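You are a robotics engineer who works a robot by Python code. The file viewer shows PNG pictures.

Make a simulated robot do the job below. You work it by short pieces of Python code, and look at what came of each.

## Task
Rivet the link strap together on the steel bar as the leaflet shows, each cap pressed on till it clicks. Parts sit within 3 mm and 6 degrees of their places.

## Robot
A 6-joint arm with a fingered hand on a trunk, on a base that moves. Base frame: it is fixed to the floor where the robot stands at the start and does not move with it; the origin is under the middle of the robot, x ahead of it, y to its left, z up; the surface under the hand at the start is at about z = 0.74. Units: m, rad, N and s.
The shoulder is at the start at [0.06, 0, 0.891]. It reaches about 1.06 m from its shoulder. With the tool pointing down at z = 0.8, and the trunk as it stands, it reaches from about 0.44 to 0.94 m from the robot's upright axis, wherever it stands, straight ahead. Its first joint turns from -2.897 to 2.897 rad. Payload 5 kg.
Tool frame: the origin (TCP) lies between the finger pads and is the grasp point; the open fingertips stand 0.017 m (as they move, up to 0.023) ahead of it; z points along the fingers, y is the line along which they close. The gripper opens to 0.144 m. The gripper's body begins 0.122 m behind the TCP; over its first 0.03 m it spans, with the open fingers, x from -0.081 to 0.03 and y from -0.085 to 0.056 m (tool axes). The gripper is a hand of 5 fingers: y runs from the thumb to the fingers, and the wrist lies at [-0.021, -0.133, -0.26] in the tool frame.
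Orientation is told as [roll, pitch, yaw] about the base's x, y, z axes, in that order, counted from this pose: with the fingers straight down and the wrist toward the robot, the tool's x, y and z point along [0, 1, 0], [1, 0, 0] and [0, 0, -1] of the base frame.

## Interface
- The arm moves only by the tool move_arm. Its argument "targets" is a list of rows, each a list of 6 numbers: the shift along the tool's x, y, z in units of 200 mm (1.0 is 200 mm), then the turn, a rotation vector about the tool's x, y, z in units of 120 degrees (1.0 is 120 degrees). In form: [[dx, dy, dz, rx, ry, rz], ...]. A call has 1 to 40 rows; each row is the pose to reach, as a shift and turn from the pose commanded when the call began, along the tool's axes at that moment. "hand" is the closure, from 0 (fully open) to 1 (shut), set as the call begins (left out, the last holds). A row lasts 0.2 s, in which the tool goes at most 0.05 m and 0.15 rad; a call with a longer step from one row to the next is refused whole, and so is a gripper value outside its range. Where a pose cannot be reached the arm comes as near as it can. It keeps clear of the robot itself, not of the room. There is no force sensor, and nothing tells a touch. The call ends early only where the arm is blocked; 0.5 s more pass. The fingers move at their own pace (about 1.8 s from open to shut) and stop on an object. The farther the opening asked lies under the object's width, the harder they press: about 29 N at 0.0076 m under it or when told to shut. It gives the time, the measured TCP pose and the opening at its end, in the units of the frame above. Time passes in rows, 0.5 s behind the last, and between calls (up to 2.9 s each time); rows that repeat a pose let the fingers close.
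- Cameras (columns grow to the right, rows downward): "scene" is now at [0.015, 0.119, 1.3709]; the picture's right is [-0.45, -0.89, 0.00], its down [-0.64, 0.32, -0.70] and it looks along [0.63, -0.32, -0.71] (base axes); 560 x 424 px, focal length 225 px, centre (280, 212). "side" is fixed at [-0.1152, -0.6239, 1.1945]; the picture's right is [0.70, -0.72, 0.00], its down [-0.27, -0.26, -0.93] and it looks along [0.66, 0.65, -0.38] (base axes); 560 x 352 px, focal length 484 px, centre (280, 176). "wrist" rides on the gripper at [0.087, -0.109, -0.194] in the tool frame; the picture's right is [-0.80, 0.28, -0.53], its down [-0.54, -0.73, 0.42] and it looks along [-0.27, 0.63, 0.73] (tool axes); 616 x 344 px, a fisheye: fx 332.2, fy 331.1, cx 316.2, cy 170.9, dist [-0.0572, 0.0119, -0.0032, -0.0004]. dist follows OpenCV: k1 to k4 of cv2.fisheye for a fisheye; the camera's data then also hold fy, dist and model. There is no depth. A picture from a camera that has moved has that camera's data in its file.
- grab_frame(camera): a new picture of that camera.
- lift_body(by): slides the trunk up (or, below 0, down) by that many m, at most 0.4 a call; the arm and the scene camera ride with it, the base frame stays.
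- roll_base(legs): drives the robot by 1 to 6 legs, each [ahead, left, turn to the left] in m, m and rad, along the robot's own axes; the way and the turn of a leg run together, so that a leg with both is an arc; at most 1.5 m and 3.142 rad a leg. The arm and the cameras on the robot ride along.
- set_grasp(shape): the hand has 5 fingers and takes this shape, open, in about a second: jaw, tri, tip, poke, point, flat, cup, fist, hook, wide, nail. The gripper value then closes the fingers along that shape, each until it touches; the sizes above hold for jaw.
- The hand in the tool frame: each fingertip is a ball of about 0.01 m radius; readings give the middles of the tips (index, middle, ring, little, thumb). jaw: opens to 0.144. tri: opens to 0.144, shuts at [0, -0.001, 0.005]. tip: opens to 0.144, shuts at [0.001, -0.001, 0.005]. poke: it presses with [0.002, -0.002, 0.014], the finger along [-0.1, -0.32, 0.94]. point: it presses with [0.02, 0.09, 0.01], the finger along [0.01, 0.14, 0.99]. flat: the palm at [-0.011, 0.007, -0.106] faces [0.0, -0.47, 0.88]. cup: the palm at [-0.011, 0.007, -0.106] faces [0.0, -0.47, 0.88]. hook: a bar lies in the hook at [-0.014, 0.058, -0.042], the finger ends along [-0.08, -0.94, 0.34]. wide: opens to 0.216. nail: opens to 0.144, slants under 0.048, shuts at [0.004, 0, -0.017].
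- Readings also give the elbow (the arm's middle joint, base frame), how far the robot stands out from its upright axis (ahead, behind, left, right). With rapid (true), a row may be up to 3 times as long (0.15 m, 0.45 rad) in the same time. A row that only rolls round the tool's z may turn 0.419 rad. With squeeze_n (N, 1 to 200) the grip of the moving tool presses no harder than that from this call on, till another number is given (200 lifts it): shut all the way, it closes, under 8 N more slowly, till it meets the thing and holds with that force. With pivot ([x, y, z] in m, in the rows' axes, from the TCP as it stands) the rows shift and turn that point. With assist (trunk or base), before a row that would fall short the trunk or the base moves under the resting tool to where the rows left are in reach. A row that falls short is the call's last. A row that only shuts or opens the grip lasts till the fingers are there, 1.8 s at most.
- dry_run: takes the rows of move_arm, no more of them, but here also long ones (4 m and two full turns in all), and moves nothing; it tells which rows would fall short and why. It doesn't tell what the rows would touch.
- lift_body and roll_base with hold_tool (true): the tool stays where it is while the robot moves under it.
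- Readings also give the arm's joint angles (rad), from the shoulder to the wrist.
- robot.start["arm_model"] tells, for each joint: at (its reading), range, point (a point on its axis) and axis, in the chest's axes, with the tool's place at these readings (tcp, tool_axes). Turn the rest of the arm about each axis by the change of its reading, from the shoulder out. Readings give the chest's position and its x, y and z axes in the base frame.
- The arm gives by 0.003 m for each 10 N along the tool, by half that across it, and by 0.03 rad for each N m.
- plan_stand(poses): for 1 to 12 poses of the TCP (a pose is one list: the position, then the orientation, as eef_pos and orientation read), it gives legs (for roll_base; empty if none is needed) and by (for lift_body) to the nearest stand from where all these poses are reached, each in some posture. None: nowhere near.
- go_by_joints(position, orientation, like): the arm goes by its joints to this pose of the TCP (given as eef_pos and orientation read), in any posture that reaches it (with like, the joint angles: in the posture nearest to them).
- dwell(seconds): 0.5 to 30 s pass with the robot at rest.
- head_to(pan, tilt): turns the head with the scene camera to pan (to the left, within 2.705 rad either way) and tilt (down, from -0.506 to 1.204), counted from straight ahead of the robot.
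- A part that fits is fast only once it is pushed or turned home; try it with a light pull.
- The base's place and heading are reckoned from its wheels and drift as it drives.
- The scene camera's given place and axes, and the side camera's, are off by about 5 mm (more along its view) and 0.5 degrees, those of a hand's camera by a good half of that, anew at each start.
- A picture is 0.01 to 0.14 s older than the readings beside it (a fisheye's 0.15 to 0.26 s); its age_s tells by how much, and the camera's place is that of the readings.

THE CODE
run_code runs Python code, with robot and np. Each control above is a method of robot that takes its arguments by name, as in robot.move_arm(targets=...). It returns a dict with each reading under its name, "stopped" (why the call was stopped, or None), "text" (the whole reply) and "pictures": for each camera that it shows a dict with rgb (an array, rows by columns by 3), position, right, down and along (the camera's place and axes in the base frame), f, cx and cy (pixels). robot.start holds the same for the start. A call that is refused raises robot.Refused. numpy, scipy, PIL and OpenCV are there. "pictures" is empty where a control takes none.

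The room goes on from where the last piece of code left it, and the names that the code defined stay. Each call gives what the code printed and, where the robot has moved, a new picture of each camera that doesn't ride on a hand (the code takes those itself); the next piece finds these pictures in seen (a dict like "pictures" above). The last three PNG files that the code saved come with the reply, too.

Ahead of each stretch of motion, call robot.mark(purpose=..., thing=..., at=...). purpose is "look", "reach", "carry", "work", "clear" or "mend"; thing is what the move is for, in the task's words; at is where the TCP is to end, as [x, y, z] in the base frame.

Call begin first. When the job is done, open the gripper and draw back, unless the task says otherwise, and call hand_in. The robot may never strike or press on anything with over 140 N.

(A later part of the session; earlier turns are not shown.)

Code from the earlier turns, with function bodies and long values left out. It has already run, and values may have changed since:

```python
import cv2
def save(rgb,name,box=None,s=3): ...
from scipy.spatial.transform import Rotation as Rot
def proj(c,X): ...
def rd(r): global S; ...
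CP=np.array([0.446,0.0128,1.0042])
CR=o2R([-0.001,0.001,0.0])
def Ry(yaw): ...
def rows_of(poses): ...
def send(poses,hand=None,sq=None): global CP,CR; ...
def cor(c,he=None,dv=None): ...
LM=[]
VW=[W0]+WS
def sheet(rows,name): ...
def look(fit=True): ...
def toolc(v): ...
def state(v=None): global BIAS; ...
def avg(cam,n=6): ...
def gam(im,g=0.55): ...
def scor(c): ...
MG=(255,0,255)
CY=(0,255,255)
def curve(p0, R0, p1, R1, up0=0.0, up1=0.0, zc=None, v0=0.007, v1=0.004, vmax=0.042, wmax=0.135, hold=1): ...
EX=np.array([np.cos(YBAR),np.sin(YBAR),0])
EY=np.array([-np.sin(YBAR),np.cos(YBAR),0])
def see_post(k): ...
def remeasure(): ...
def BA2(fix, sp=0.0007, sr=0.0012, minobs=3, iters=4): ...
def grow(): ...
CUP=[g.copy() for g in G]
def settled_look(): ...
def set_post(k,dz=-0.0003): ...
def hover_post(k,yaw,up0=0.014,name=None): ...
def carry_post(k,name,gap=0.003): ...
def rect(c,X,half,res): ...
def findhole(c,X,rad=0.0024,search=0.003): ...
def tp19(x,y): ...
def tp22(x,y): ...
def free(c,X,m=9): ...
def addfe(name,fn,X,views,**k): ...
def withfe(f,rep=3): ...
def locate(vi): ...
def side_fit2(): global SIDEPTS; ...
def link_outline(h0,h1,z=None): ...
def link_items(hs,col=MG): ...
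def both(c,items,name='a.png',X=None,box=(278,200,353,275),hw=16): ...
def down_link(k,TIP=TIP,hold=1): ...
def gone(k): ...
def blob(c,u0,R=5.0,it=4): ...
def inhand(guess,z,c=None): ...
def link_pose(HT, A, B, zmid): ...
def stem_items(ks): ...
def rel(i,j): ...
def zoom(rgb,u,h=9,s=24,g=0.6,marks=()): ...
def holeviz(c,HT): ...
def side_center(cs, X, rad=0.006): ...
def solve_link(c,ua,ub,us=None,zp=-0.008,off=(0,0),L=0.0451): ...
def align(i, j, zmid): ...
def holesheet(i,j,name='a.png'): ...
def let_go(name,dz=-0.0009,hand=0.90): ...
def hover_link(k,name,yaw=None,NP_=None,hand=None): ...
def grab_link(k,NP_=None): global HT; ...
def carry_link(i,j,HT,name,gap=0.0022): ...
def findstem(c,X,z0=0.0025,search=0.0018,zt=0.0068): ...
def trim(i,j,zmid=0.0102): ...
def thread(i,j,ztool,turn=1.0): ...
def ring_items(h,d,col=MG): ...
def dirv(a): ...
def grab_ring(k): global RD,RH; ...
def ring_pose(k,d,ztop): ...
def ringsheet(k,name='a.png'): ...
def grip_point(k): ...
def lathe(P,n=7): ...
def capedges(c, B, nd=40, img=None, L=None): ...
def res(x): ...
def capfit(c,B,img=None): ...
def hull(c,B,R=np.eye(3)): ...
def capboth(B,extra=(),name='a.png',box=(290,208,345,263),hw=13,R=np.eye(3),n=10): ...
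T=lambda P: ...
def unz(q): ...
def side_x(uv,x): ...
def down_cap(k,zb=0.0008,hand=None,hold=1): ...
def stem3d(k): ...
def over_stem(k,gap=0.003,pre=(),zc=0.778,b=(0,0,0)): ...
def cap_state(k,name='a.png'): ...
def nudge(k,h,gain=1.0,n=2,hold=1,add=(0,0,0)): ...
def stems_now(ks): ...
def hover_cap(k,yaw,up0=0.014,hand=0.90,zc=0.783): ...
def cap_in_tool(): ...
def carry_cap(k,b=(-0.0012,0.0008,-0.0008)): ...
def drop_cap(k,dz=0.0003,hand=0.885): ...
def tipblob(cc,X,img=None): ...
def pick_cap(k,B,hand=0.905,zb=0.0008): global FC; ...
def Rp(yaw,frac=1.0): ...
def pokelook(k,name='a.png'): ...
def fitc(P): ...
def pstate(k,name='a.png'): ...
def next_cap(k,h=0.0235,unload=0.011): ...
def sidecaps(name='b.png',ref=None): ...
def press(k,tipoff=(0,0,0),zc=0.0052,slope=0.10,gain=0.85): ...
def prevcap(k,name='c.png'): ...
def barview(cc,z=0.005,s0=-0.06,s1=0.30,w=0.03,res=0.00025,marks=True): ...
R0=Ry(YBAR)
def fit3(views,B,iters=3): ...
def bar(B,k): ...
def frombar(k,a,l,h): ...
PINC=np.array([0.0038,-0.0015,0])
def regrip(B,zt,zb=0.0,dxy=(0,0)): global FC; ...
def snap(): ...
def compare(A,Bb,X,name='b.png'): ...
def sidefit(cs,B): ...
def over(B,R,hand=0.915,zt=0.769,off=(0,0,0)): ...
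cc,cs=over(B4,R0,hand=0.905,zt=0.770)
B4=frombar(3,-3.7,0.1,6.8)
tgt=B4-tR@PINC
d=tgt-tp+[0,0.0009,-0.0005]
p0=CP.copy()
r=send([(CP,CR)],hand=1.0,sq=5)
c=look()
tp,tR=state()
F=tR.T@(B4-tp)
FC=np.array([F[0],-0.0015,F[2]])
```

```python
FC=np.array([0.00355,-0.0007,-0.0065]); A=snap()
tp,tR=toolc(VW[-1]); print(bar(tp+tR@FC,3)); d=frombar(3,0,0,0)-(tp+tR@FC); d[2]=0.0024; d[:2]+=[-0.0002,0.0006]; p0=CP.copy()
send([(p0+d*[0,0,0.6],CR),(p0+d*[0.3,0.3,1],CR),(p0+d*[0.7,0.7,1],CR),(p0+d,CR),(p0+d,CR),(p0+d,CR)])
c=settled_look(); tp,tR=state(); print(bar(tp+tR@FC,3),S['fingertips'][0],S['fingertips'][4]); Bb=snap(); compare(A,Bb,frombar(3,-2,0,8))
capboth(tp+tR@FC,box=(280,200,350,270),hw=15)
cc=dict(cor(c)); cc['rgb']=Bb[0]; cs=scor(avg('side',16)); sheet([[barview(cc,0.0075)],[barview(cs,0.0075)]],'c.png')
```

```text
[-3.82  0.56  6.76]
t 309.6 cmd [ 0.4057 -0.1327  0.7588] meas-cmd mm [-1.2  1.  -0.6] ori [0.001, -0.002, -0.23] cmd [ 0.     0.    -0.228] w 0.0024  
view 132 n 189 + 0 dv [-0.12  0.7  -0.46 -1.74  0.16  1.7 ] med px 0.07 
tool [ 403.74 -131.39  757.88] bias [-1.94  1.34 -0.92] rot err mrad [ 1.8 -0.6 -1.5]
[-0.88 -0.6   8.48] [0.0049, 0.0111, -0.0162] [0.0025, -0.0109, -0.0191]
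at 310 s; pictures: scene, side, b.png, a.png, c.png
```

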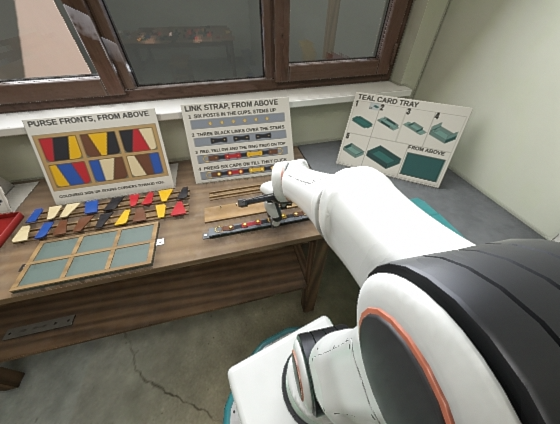

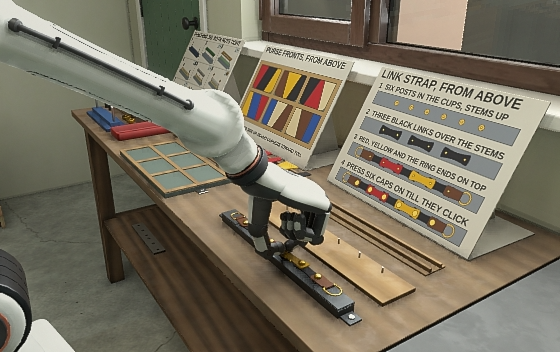

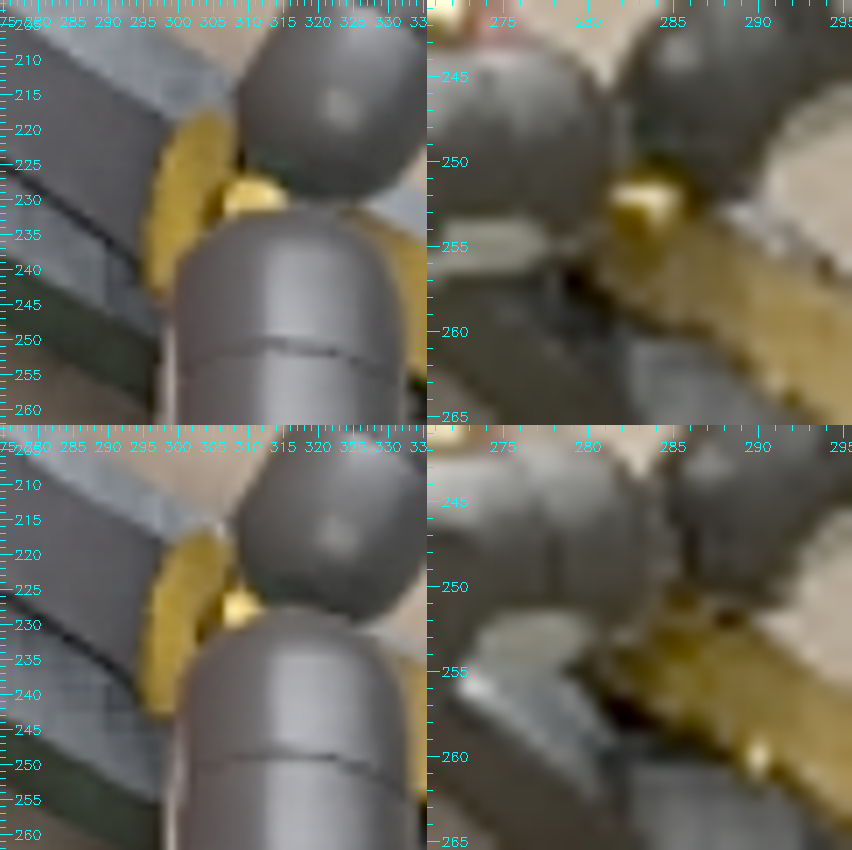

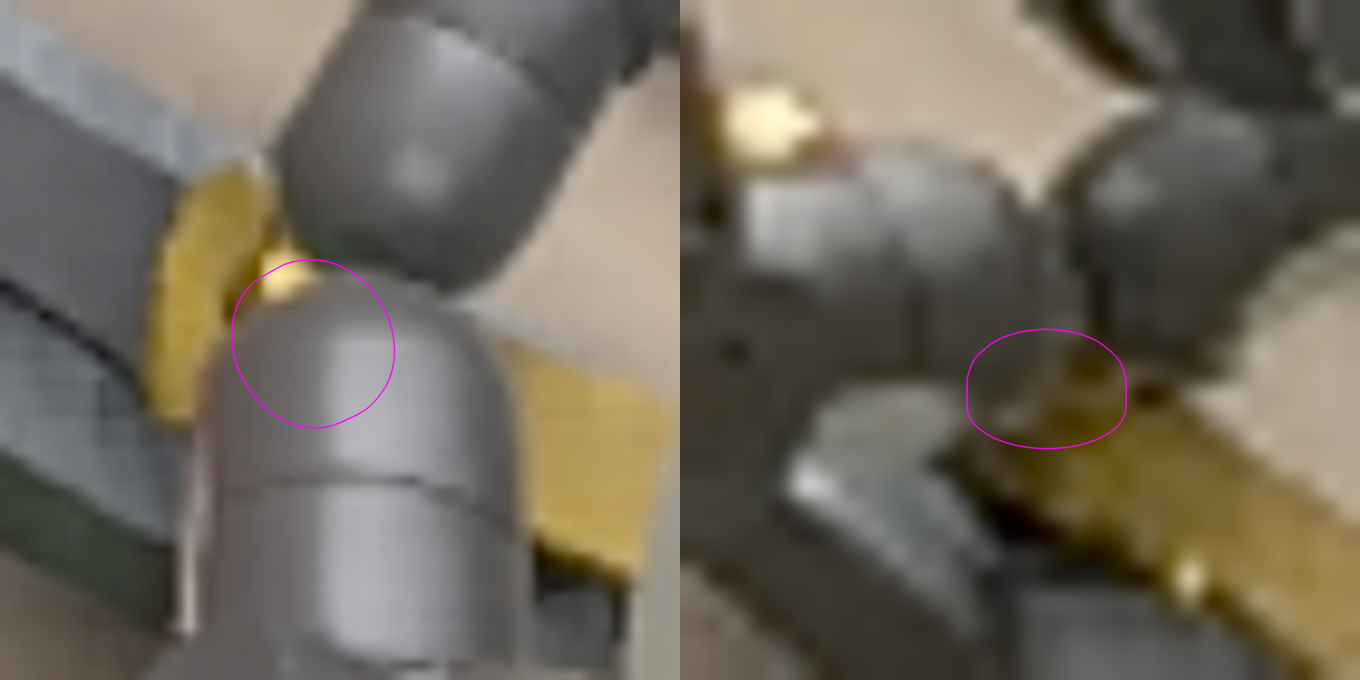

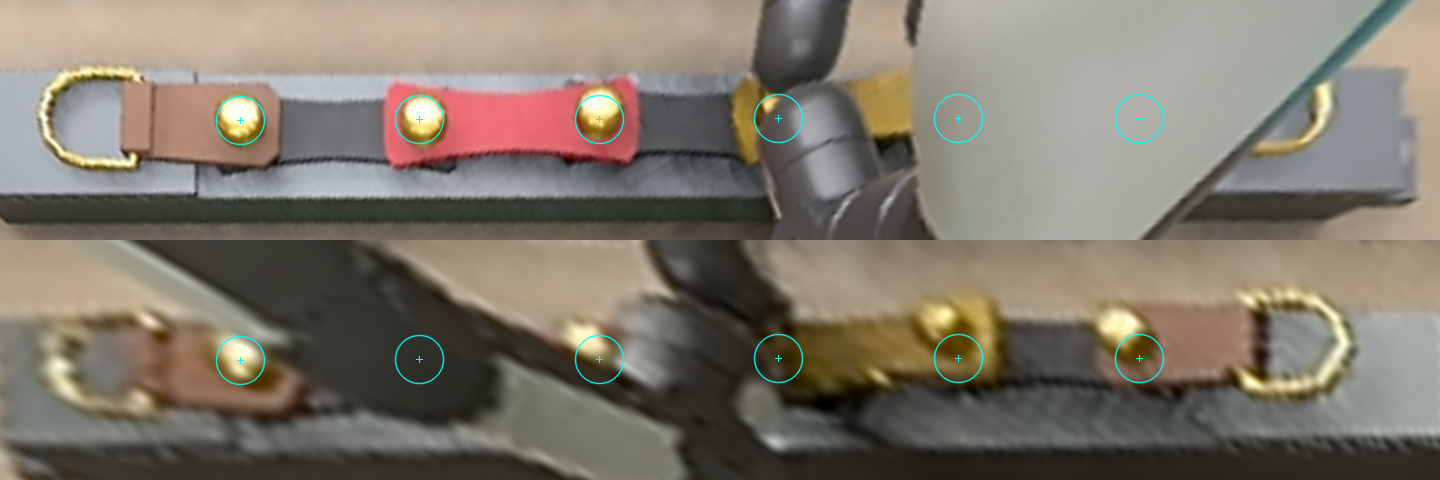

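```python
FC=np.array([0.0044,0.0005,-0.0055])
tp,tR=toolc(VW[-1]); print(bar(tp+tR@FC,3)); d=frombar(3,0,0,4.0)-(tp+tR@FC); d[:2]=d[:2]*0.8+[-0.0005,0.0004]; print(d*1000); p0=CP.copy()
send([(p0+d*[1,1,0.3],CR),(p0+d*[1,1,0.65],CR),(p0+d,CR),(p0+d,CR),(p0+d,CR)])
c=settled_look(); tp,tR=state(); print(bar(tp+tR@FC,3),S['fingertips'][0],S['fingertips'][4])
capboth(tp+tR@FC,box=(280,200,350,270),hw=15)
cc=dict(cor(c)); cc['rgb']=avg('wrist',12)['rgb']; cs=scor(avg('side',16)); sheet([[barview(cc,0.0075)],[barview(cs,0.0075)]],'c.png')
```

```text
[0.32 0.25 7.49]
[-0.79782839  0.26251954 -3.48564127]
t 310.7 cmd [ 0.4049 -0.1325  0.7553] meas-cmd mm [ 0.2  0.1 -0. ] ori [0.001, -0.002, -0.23] cmd [ 0.     0.    -0.228] w 0.0011  
view 133 n 176 + 0 dv [ 0.42 -0.59 -0.16 -1.   -0.08  0.83] med px 0.06 
tool [ 404.2  -131.83  755.55] bias [-0.68  0.64  0.24] rot err mrad [ 1.2 -1.9 -1.9]
[ 0.86 -0.07  5.16] [0.0052, 0.0096, -0.0156] [0.0027, -0.0129, -0.0178]
at 311 s; pictures: scene, side, a.png, c.png
```

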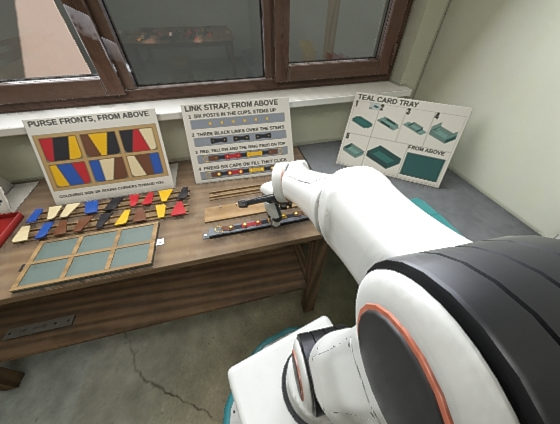

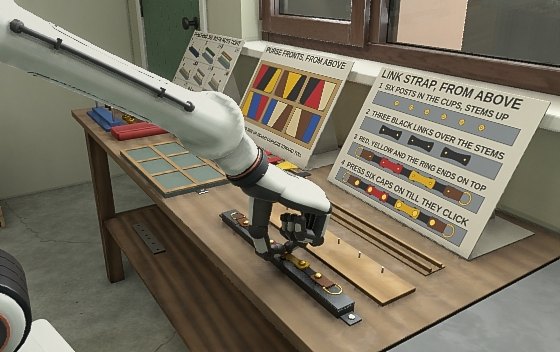

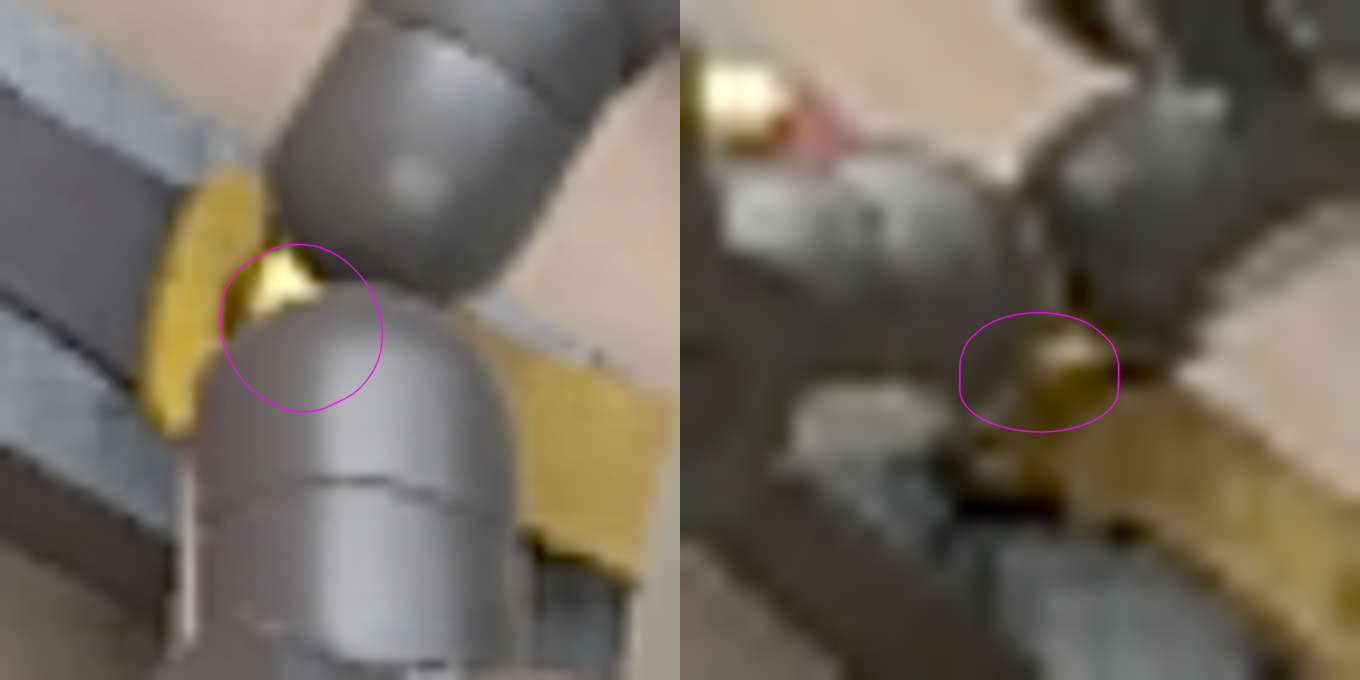

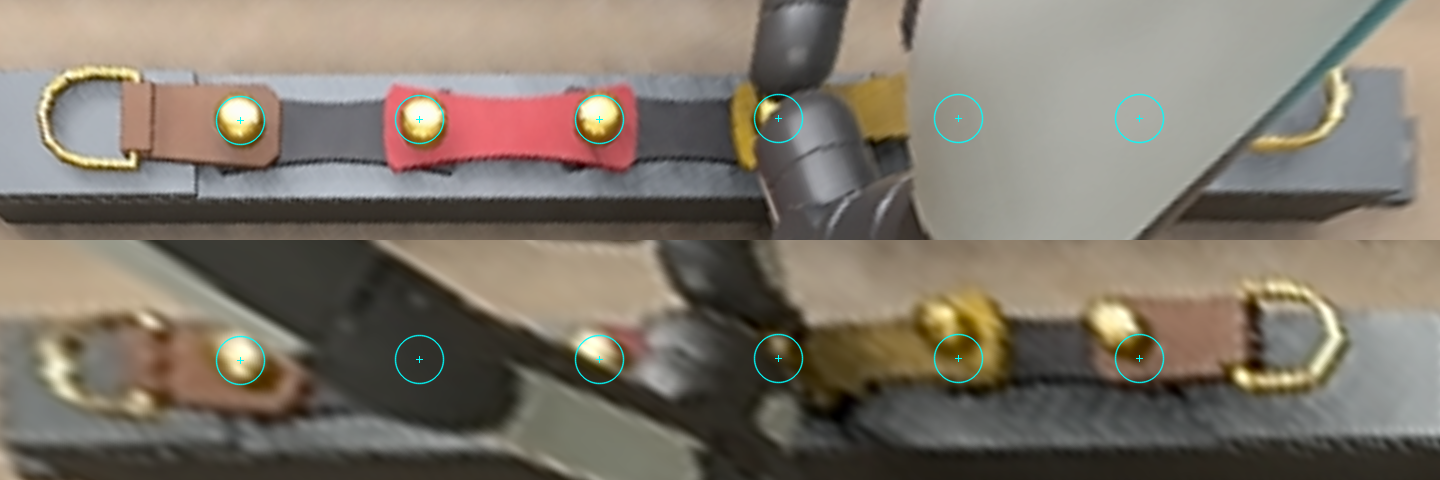

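```python
B5=frombar(4,5.0,0.5,6.8)
robot.mark(purpose='mend',thing='link strap',at=[float(x) for x in B5-R0@PINC-[0,0,0.0068]])
cc,cs=over(B5,R0,hand=0.905,zt=0.772,off=(-0.003,0,0))
B5f=fit3([(cc,1),(cs,1)],B5); print('cap5',bar(B5f,4)); B4f=fit3([(cc,1)],frombar(3,0.3,0,5.5)); print('cap4',bar(capfit(cc,frombar(3,0.3,0,5))[0],3),bar(capfit(cc,frombar(3,0.3,0,6.5))[0],3))
capboth(B5f,box=(265,205,335,275),hw=16)
sheet([[zoom(cs['rgb'],proj(cs,frombar(k,0,0,8)),h=9,s=22,g=0.8,marks=[(proj(cs,hull(cs,frombar(k,0,0,5))),MG)]) for k in (3,4,5)]],'b.png')
```

```text
t 312.8 cmd [ 0.3997 -0.1787  0.772 ] meas-cmd mm [-1.1  0.2 -1.6] ori [0.003, -0.002, -0.23] cmd [ 0.     0.    -0.228] w 0.0135  
view 134 n 159 + 0 dv [-0.12  0.77 -0.16  1.4   0.4   0.67] med px 0.1 
tool [ 398.03 -178.51  769.76] bias [-1.63  0.2  -2.24] rot err mrad [ 2.4 -1.1 -2.7]
cap5 [5.25 1.8  5.48]
cap4 [-2.65  0.9   5.  ] [-2.99  0.93  6.5 ]
at 313 s; pictures: scene, side, c.png, a.png, b.png
```

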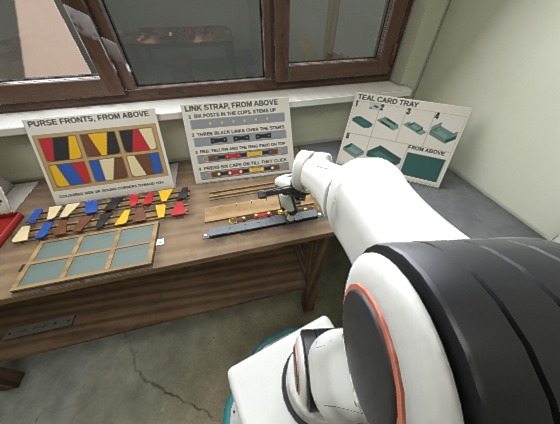

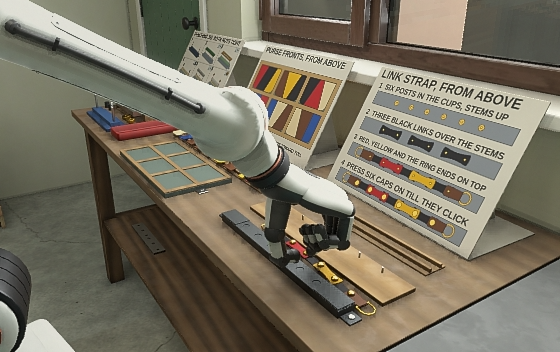

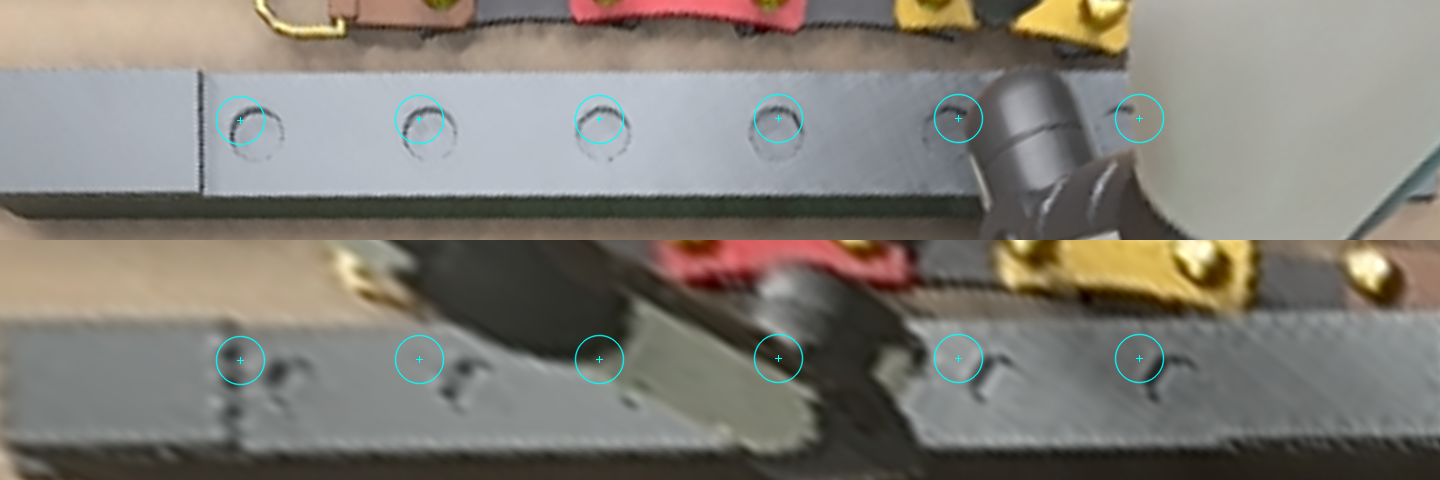

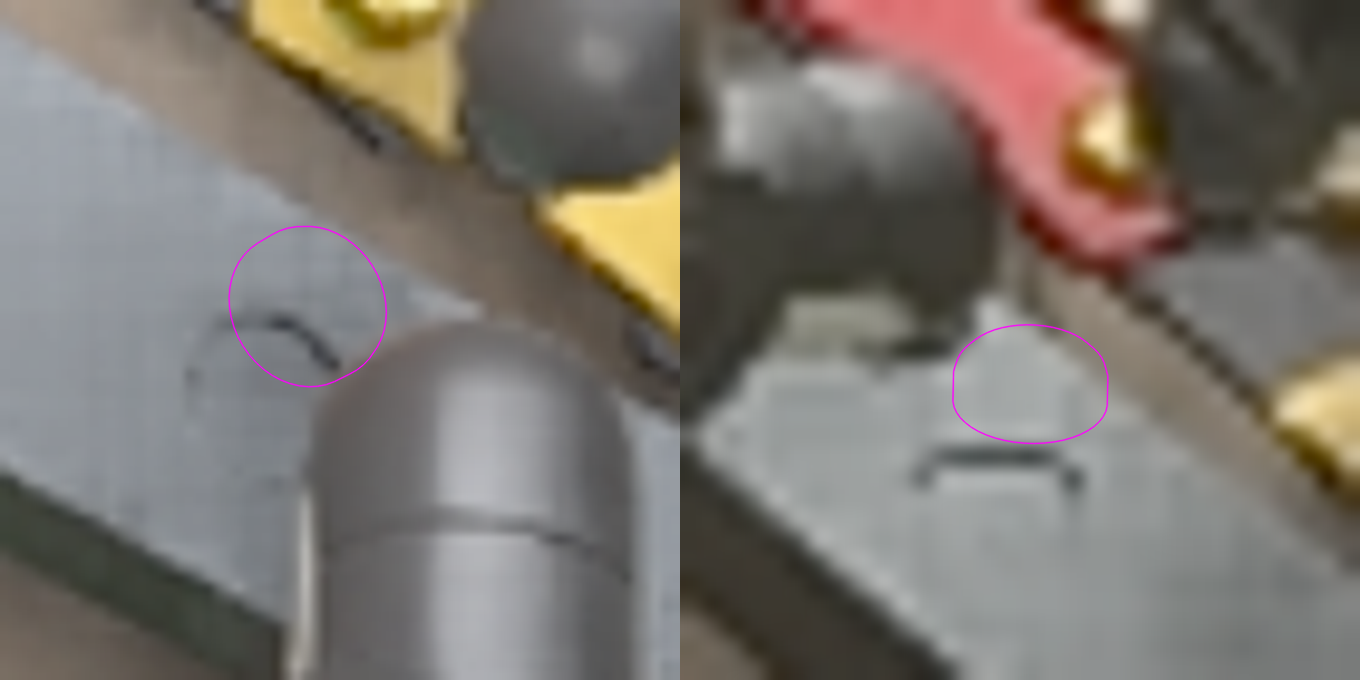

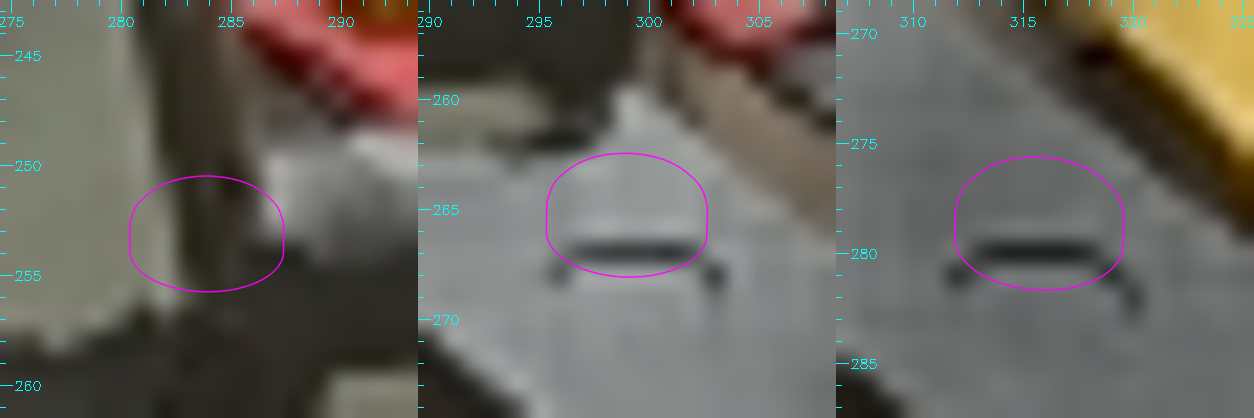

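```python
c=VW[-1]; cc=dict(cor(c)); cc['rgb']=avg('wrist',16)['rgb']; cs=scor(avg('side',24))
save(gam(cc['rgb'],0.8),'a.png',(60,50,400,300),4)
save(gam(cs['rgb'],0.7),'c.png',(235,200,395,330),8)
def barview2(cc,z,w0=0.07,w1=-0.025,s0=-0.06,s1=0.34,res=0.00028):
    a=np.arange(s0,s1,res); b=np.arange(w0,w1,-res); A,Bm=np.meshgrid(a,b)
    O=np.r_[CUP[0][:2],z]; P=O+(-EY)[None,None]*A[...,None]+EX[None,None]*Bm[...,None]
    uv=proj(cc,P).astype(np.float32); im=np.ascontiguousarray(cv2.remap(gam(cc['rgb'],0.8),uv[...,0],uv[...,1],cv2.INTER_CUBIC))
    for s in np.arange(-0.05,0.34,0.01): q=int((s-s0)/res); cv2.line(im,(q,0),(q,10 if round(s*100)%5==0 else 4),CY,1); 
    for s in np.arange(0,0.34,0.05): cv2.putText(im,str(int(round(s*1000))),(int((s-s0)/res)-10,24),0,0.45,CY,1)
    for s in np.arange(-0.02,0.07,0.01): q=int((w0-s)/res); cv2.line(im,(0,q),(8,q),CY,1); cv2.putText(im,str(int(round(s*1000))),(10,q+4),0,0.4,CY,1)
    return im
sheet([[barview2(cc,0.750)],[barview2(cs,0.750)]],'b.png'); print(S['fingertips'],S['width'])
```

```text
[[0.0045, 0.0181, -0.0152], [-0.0123, -0.0061, -0.0672], [-0.0348, -0.0104, -0.0788], [-0.0524, -0.011, -0.0883], [0.0031, -0.0179, -0.0177]] 0.0135
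at 313 s; pictures: a.png, c.png, b.png
```

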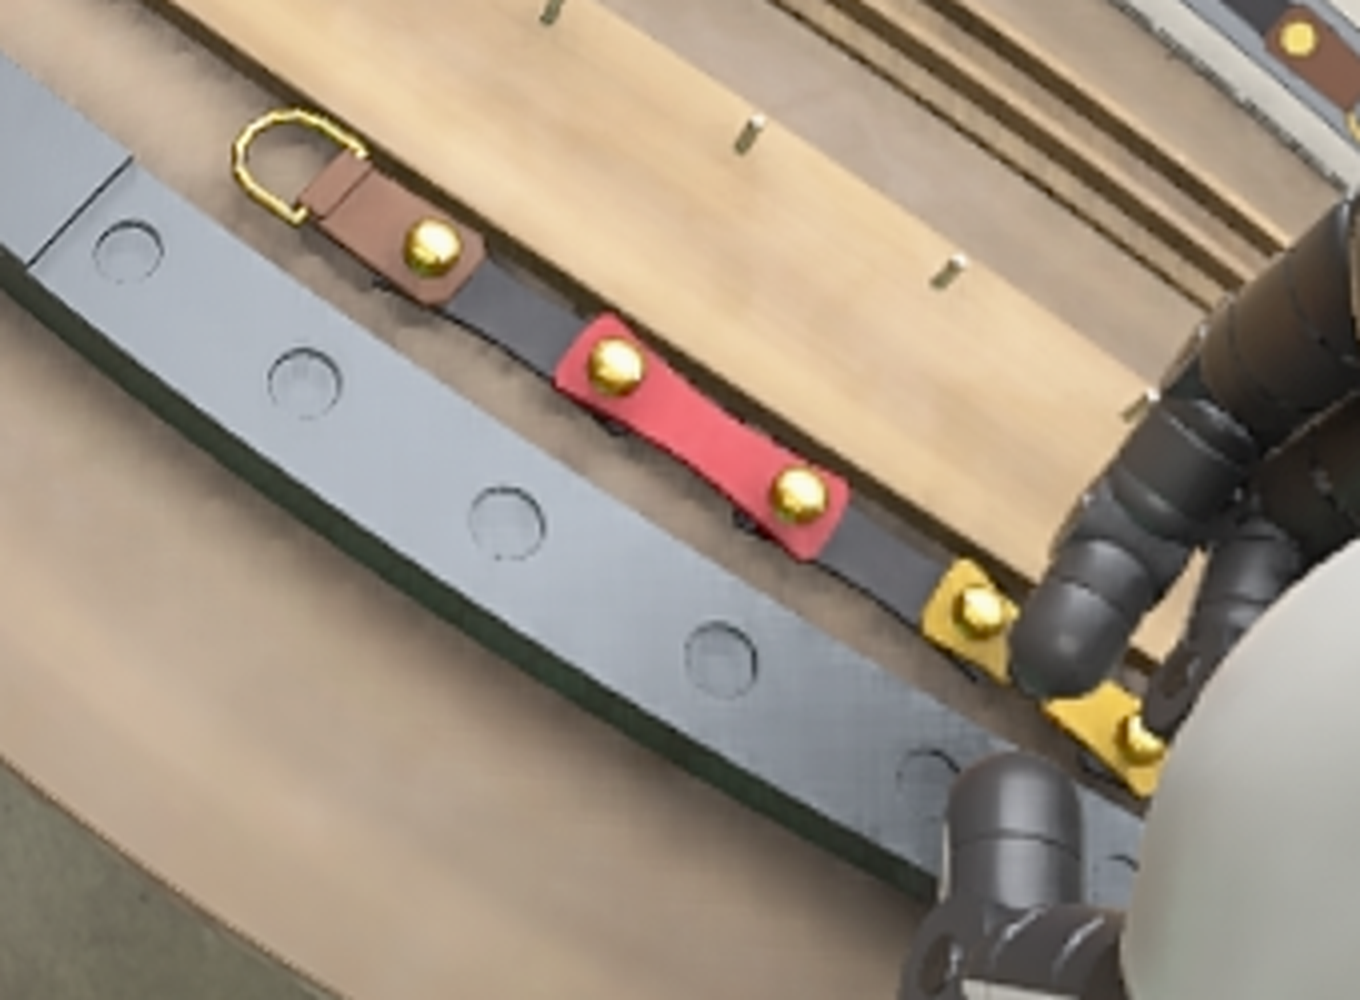

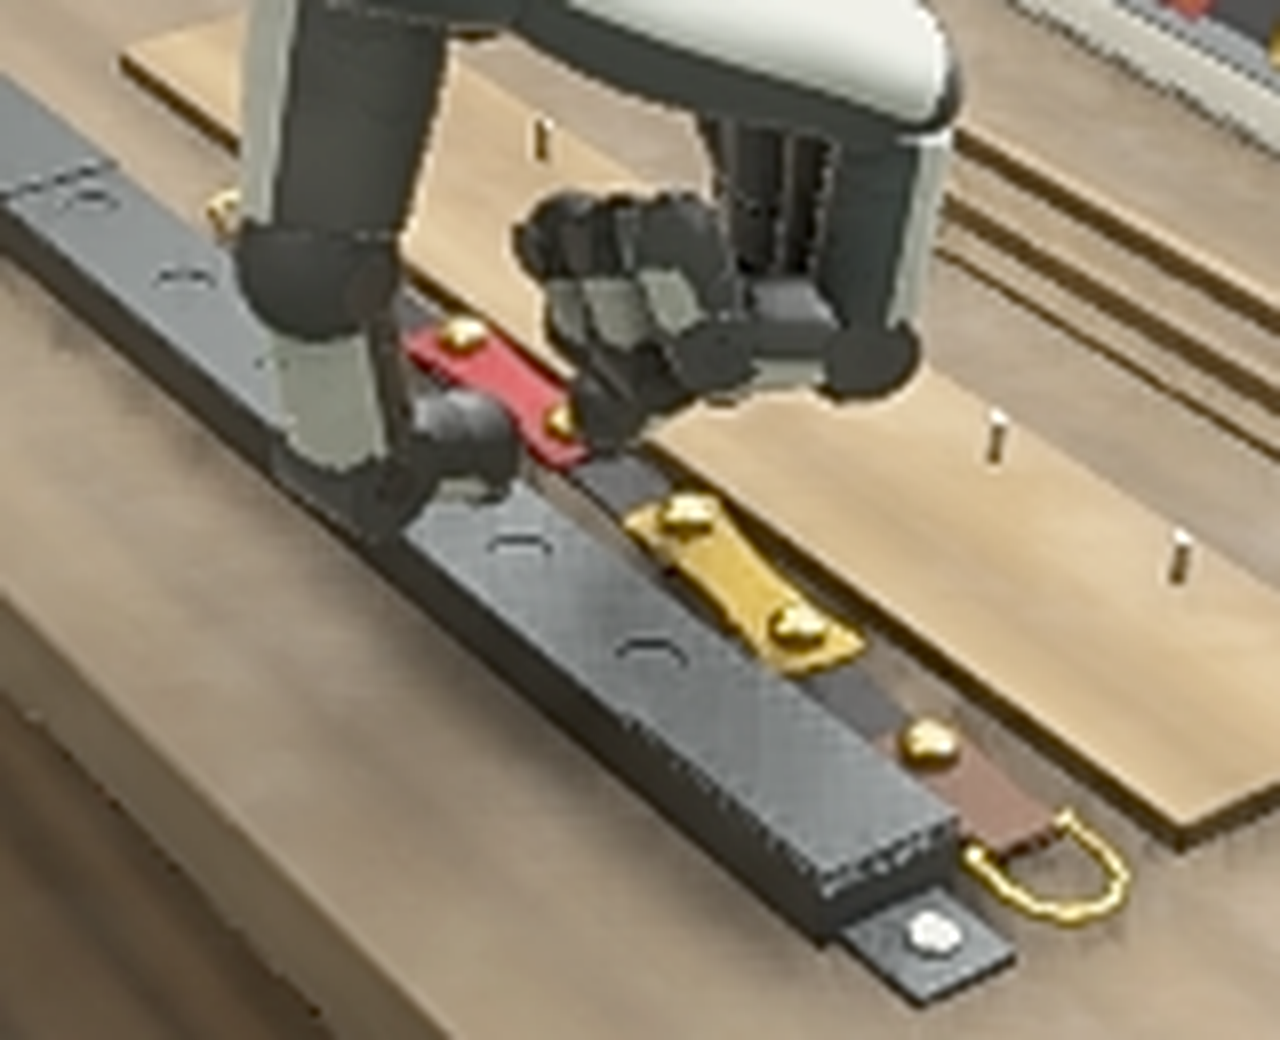

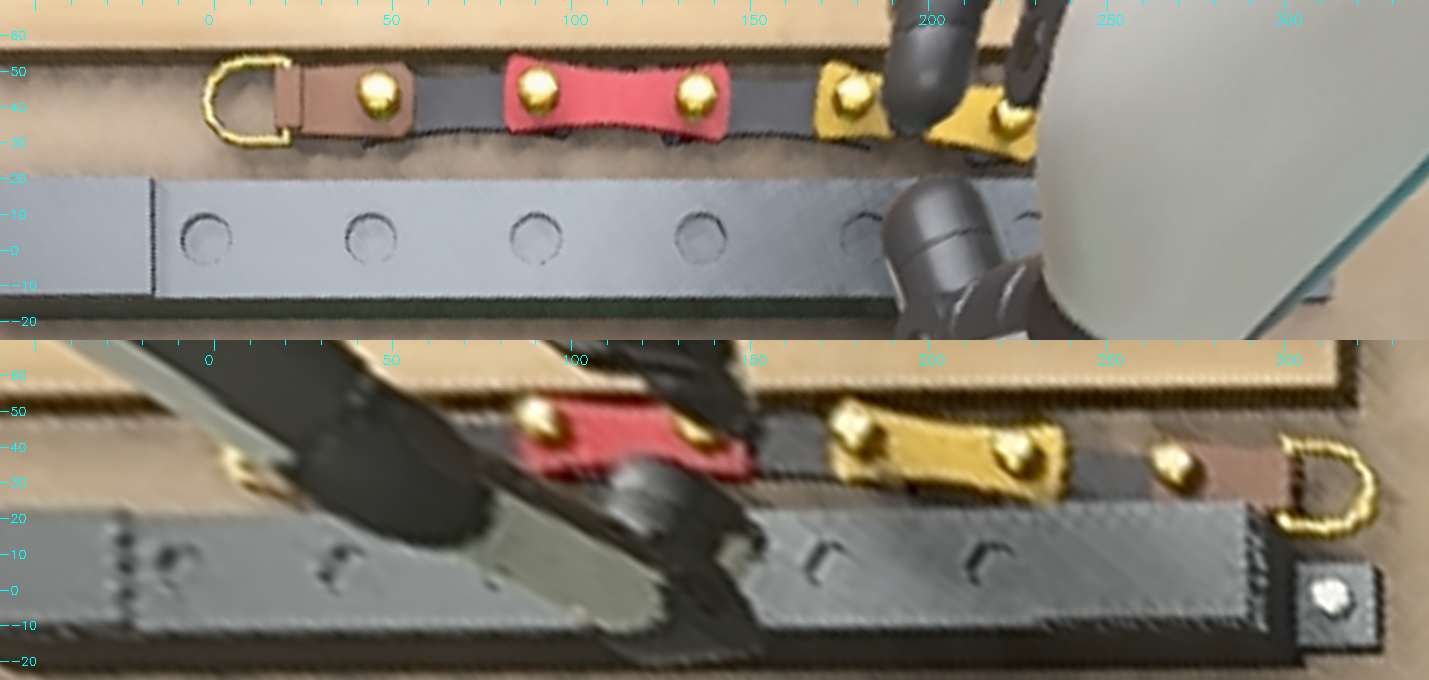

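```python
def frombar0(a,s,z): return np.r_[CUP[0][:2],z]+(a*EX-s*EY)*1e-3
def bar0(B): d=B-CUP[0]; return np.round(np.array([d@EX*1000,-d@EY*1000,B[2]*1000]),2)
G=[(42.5,46,),(44,90.5),(43,135),(42.5,179),(36.5,223.5),(32,269)]
for k,(a,s) in enumerate(G):
    B=frombar0(a,s,0.749)
    if k in (1,3): print(k+1,'both',bar0(fit3([(cc,1),(cs,1)],B)))
    if k<4: print(k+1,'wrist',bar0(capfit(cc,B)[0]))
    if k in (1,3,4,5): print(k+1,'side',bar0(sidefit(cs,B)))
print('table z', np.round(np.percentile([l['X'][2] for l in LM if not l.get('dead') and 0.735<l['X'][2]<0.746 and 0.3<l['X'][0]<0.62],[25,50,75]),4))
YD=np.radians(97); RDg=Ry(YD); B4=frombar0(42.5,179,0.749)
tgt=B4-RDg@PINC; tgt[2]=0.772
P=curve(CP,CR,tgt,RDg,up0=0.008,zc=0.795,v0=0.008,hold=0); print(len(P))
t2=frombar(3,0,0,5)-RDg@PINC
print(robot.dry_run(targets=rows_of(P+[(np.r_[tgt[:2],0.741],RDg),(np.r_[tgt[:2],0.79],RDg),(np.r_[t2[:2],0.79],RDg),(np.r_[t2[:2],0.752],RDg)]))['text'])
sheet([[zoom(cc['rgb'],proj(cc,frombar0(a,s,0.751)),h=12,s=11,g=0.8,marks=[(proj(cc,hull(cc,frombar0(a,s,0.749))),MG)]) for a,s in G[:5]],
       [zoom(cs['rgb'],proj(cs,frombar0(a,s,0.751)),h=5,s=25,g=0.8,marks=[(proj(cs,hull(cs,frombar0(a,s,0.749))),MG)]) for a,s in G[1:]]],'a.png')
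```

```text
1 wrist [ 42.59  46.21 749.  ]
2 both [ 44.74  90.56 747.14]
2 wrist [ 43.49  90.66 749.  ]
2 side [ 42.22  91.44 749.  ]
3 wrist [ 42.14 134.52 749.  ]
4 both [ 43.92 179.86 747.57]
4 wrist [ 42.78 179.31 749.  ]
4 side [ 44.94 182.02 749.  ]
5 side [ 37.37 226.   749.  ]
6 side [ 32.17 270.93 749.  ]
table z [0.7421 0.7435 0.7445]
16
every row is in reach
fingertips at the last pose, as now bent (base frame): [[0.402, -0.108, 0.766], [0.421, -0.13, 0.818], [0.444, -0.131, 0.83], [0.461, -0.13, 0.839], [0.408, -0.144, 0.769]]
at 313 s; pictures: scene, side, a.png
```

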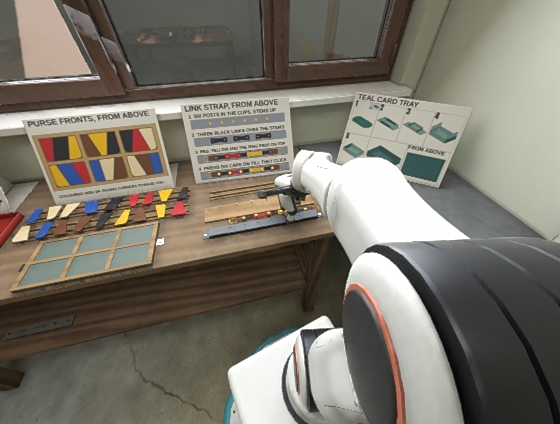

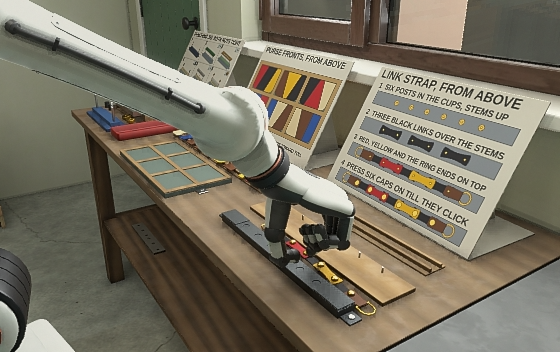

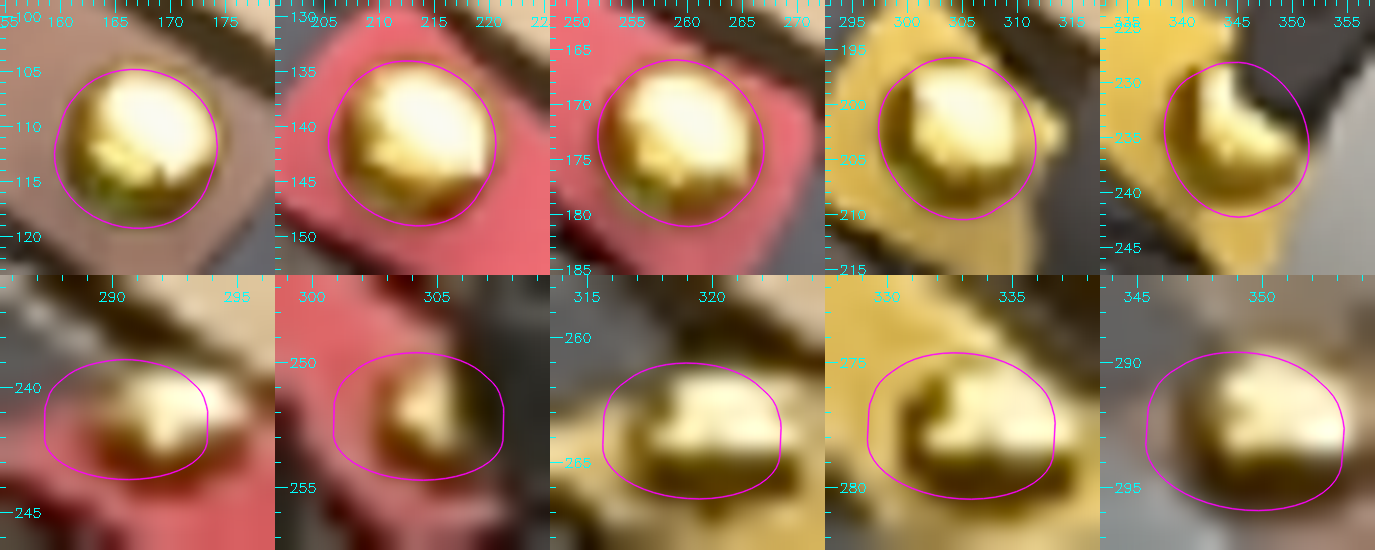

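```python
WR2=cc; SIDE2=cs
B4=frombar0(43.9,179.8,0.7476)
RDg=Ry(YD)@Rot.from_rotvec([np.radians(1.0),0,0]).as_matrix(); print('thumb side z',(RDg@np.array([0,-0.04,0]))[2])
if (RDg@np.array([0,-0.04,0]))[2]<0: RDg=Ry(YD)@Rot.from_rotvec([-np.radians(1.0),0,0]).as_matrix()
tgt=B4-RDg@PINC-RDg@np.array([0.003,0,0]); tgt[2]=0.769
robot.mark(purpose='mend',thing='link strap',at=[float(tgt[0]),float(tgt[1]),0.741])
send(curve(CP,CR,tgt,RDg,up0=0.006,up1=0.008,zc=0.792,v0=0.008,hold=2))
c=settled_look(); tp,tR=state(); cc=dict(cor(c)); cc['rgb']=avg('wrist',12)['rgb']; cs=scor(avg('side',16))
save(cc['rgb'],'c.png',None,2)
Bf=fit3([(cc,1),(WR2,1),(SIDE2,0.7)],B4); print(bar0(Bf)); capboth(Bf,box=(255,205,335,285),hw=24)
```

```text
thumb side z 0.0006980962574913404
t 317.2 cmd [ 0.4438 -0.1789  0.769 ] meas-cmd mm [ 1.7 -1.2 -3.1] ori [0.003, 0.018, 1.696] cmd [-0.     0.017  1.693] w 0.0139  
few landmarks
tool [ 444.65 -180.16  767.54] bias [ 0.89 -1.31 -1.46] rot err mrad [-3.1  1.3  0.5]
[ 44.71 179.98 746.54]
at 317 s; pictures: scene, side, c.png, a.png
```

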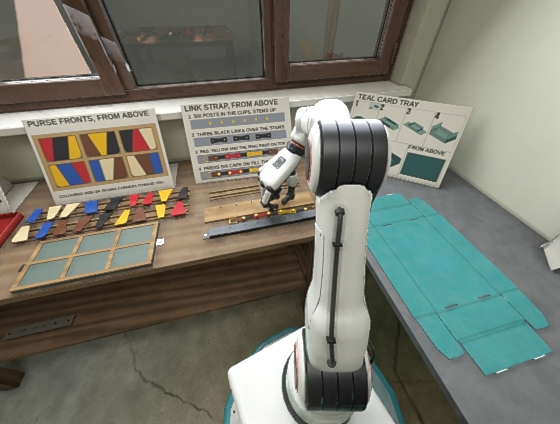

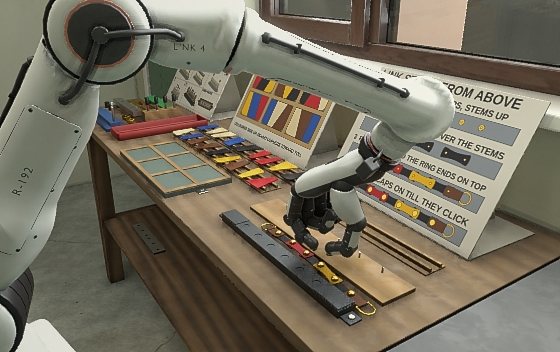

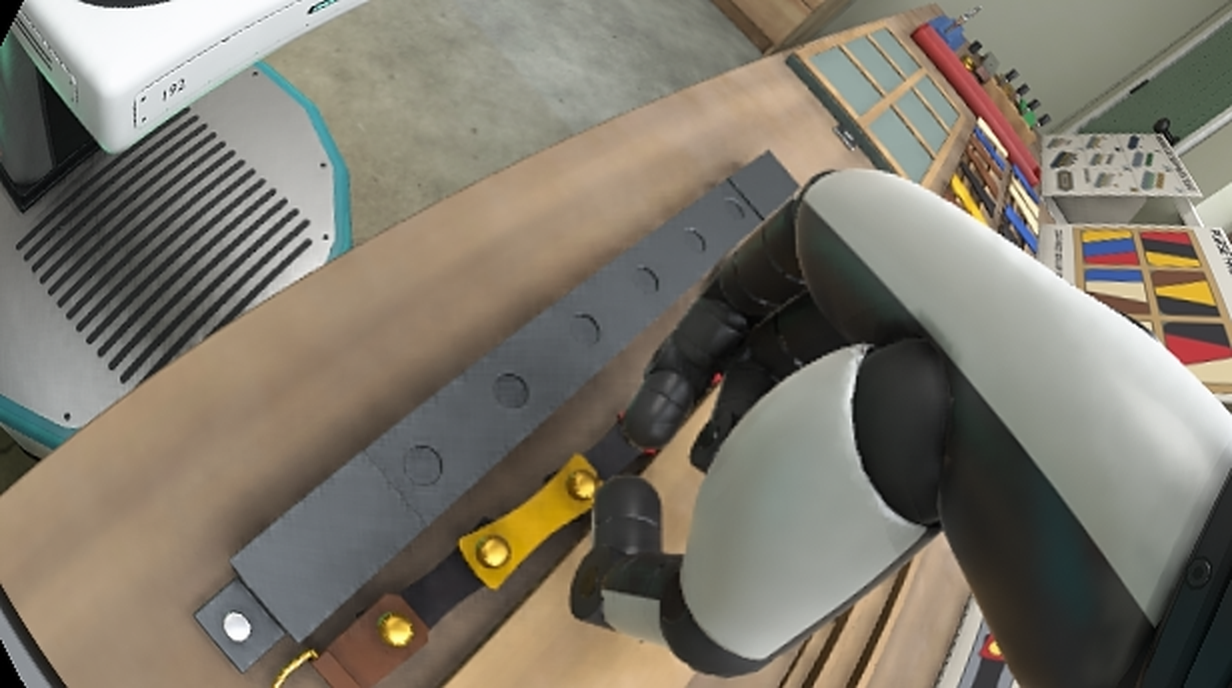

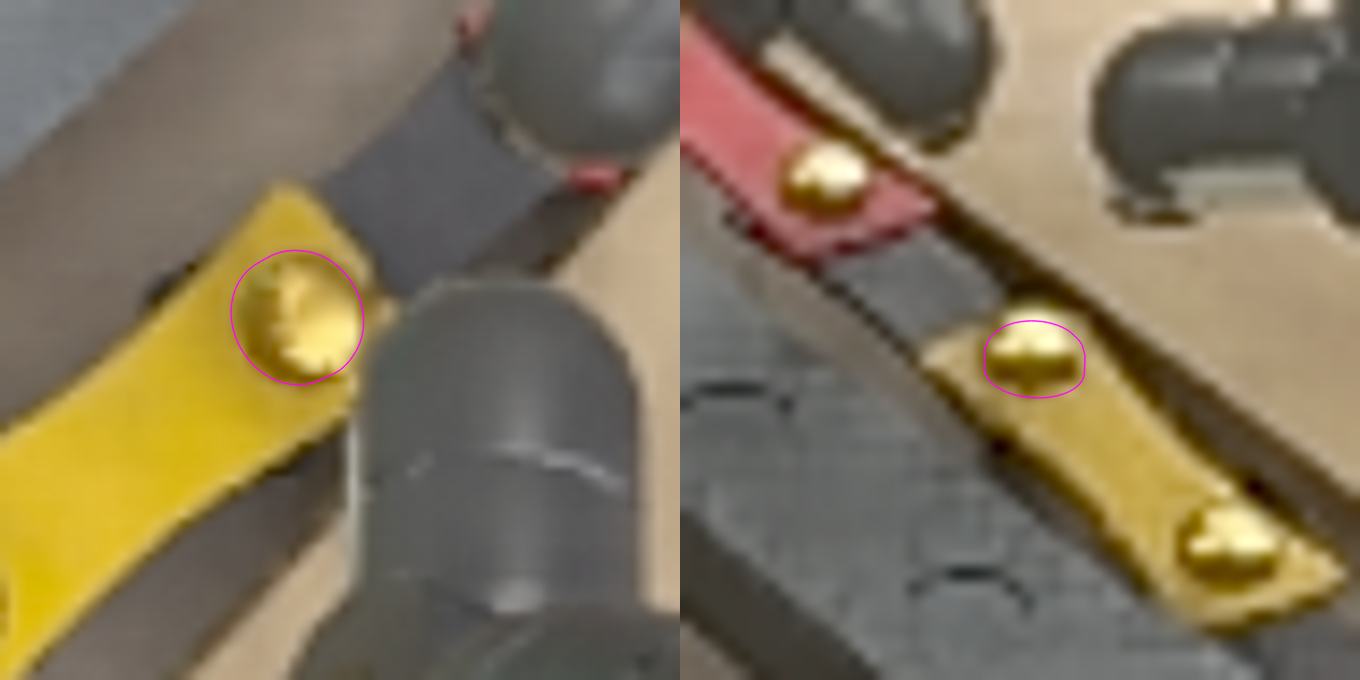

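```python
import inspect
w=avg('wrist',10); s=avg('side',12)
save(gam(w['rgb'],0.75),'a.png',s=2); save(gam(s['rgb'],0.75),'b.png',s=2)
sc=robot.grab_frame(camera='scene')['pictures']['scene']; save(sc['rgb'],'c.png',s=2)
```

```text
at 317 s; pictures: a.png, b.png, c.png
```

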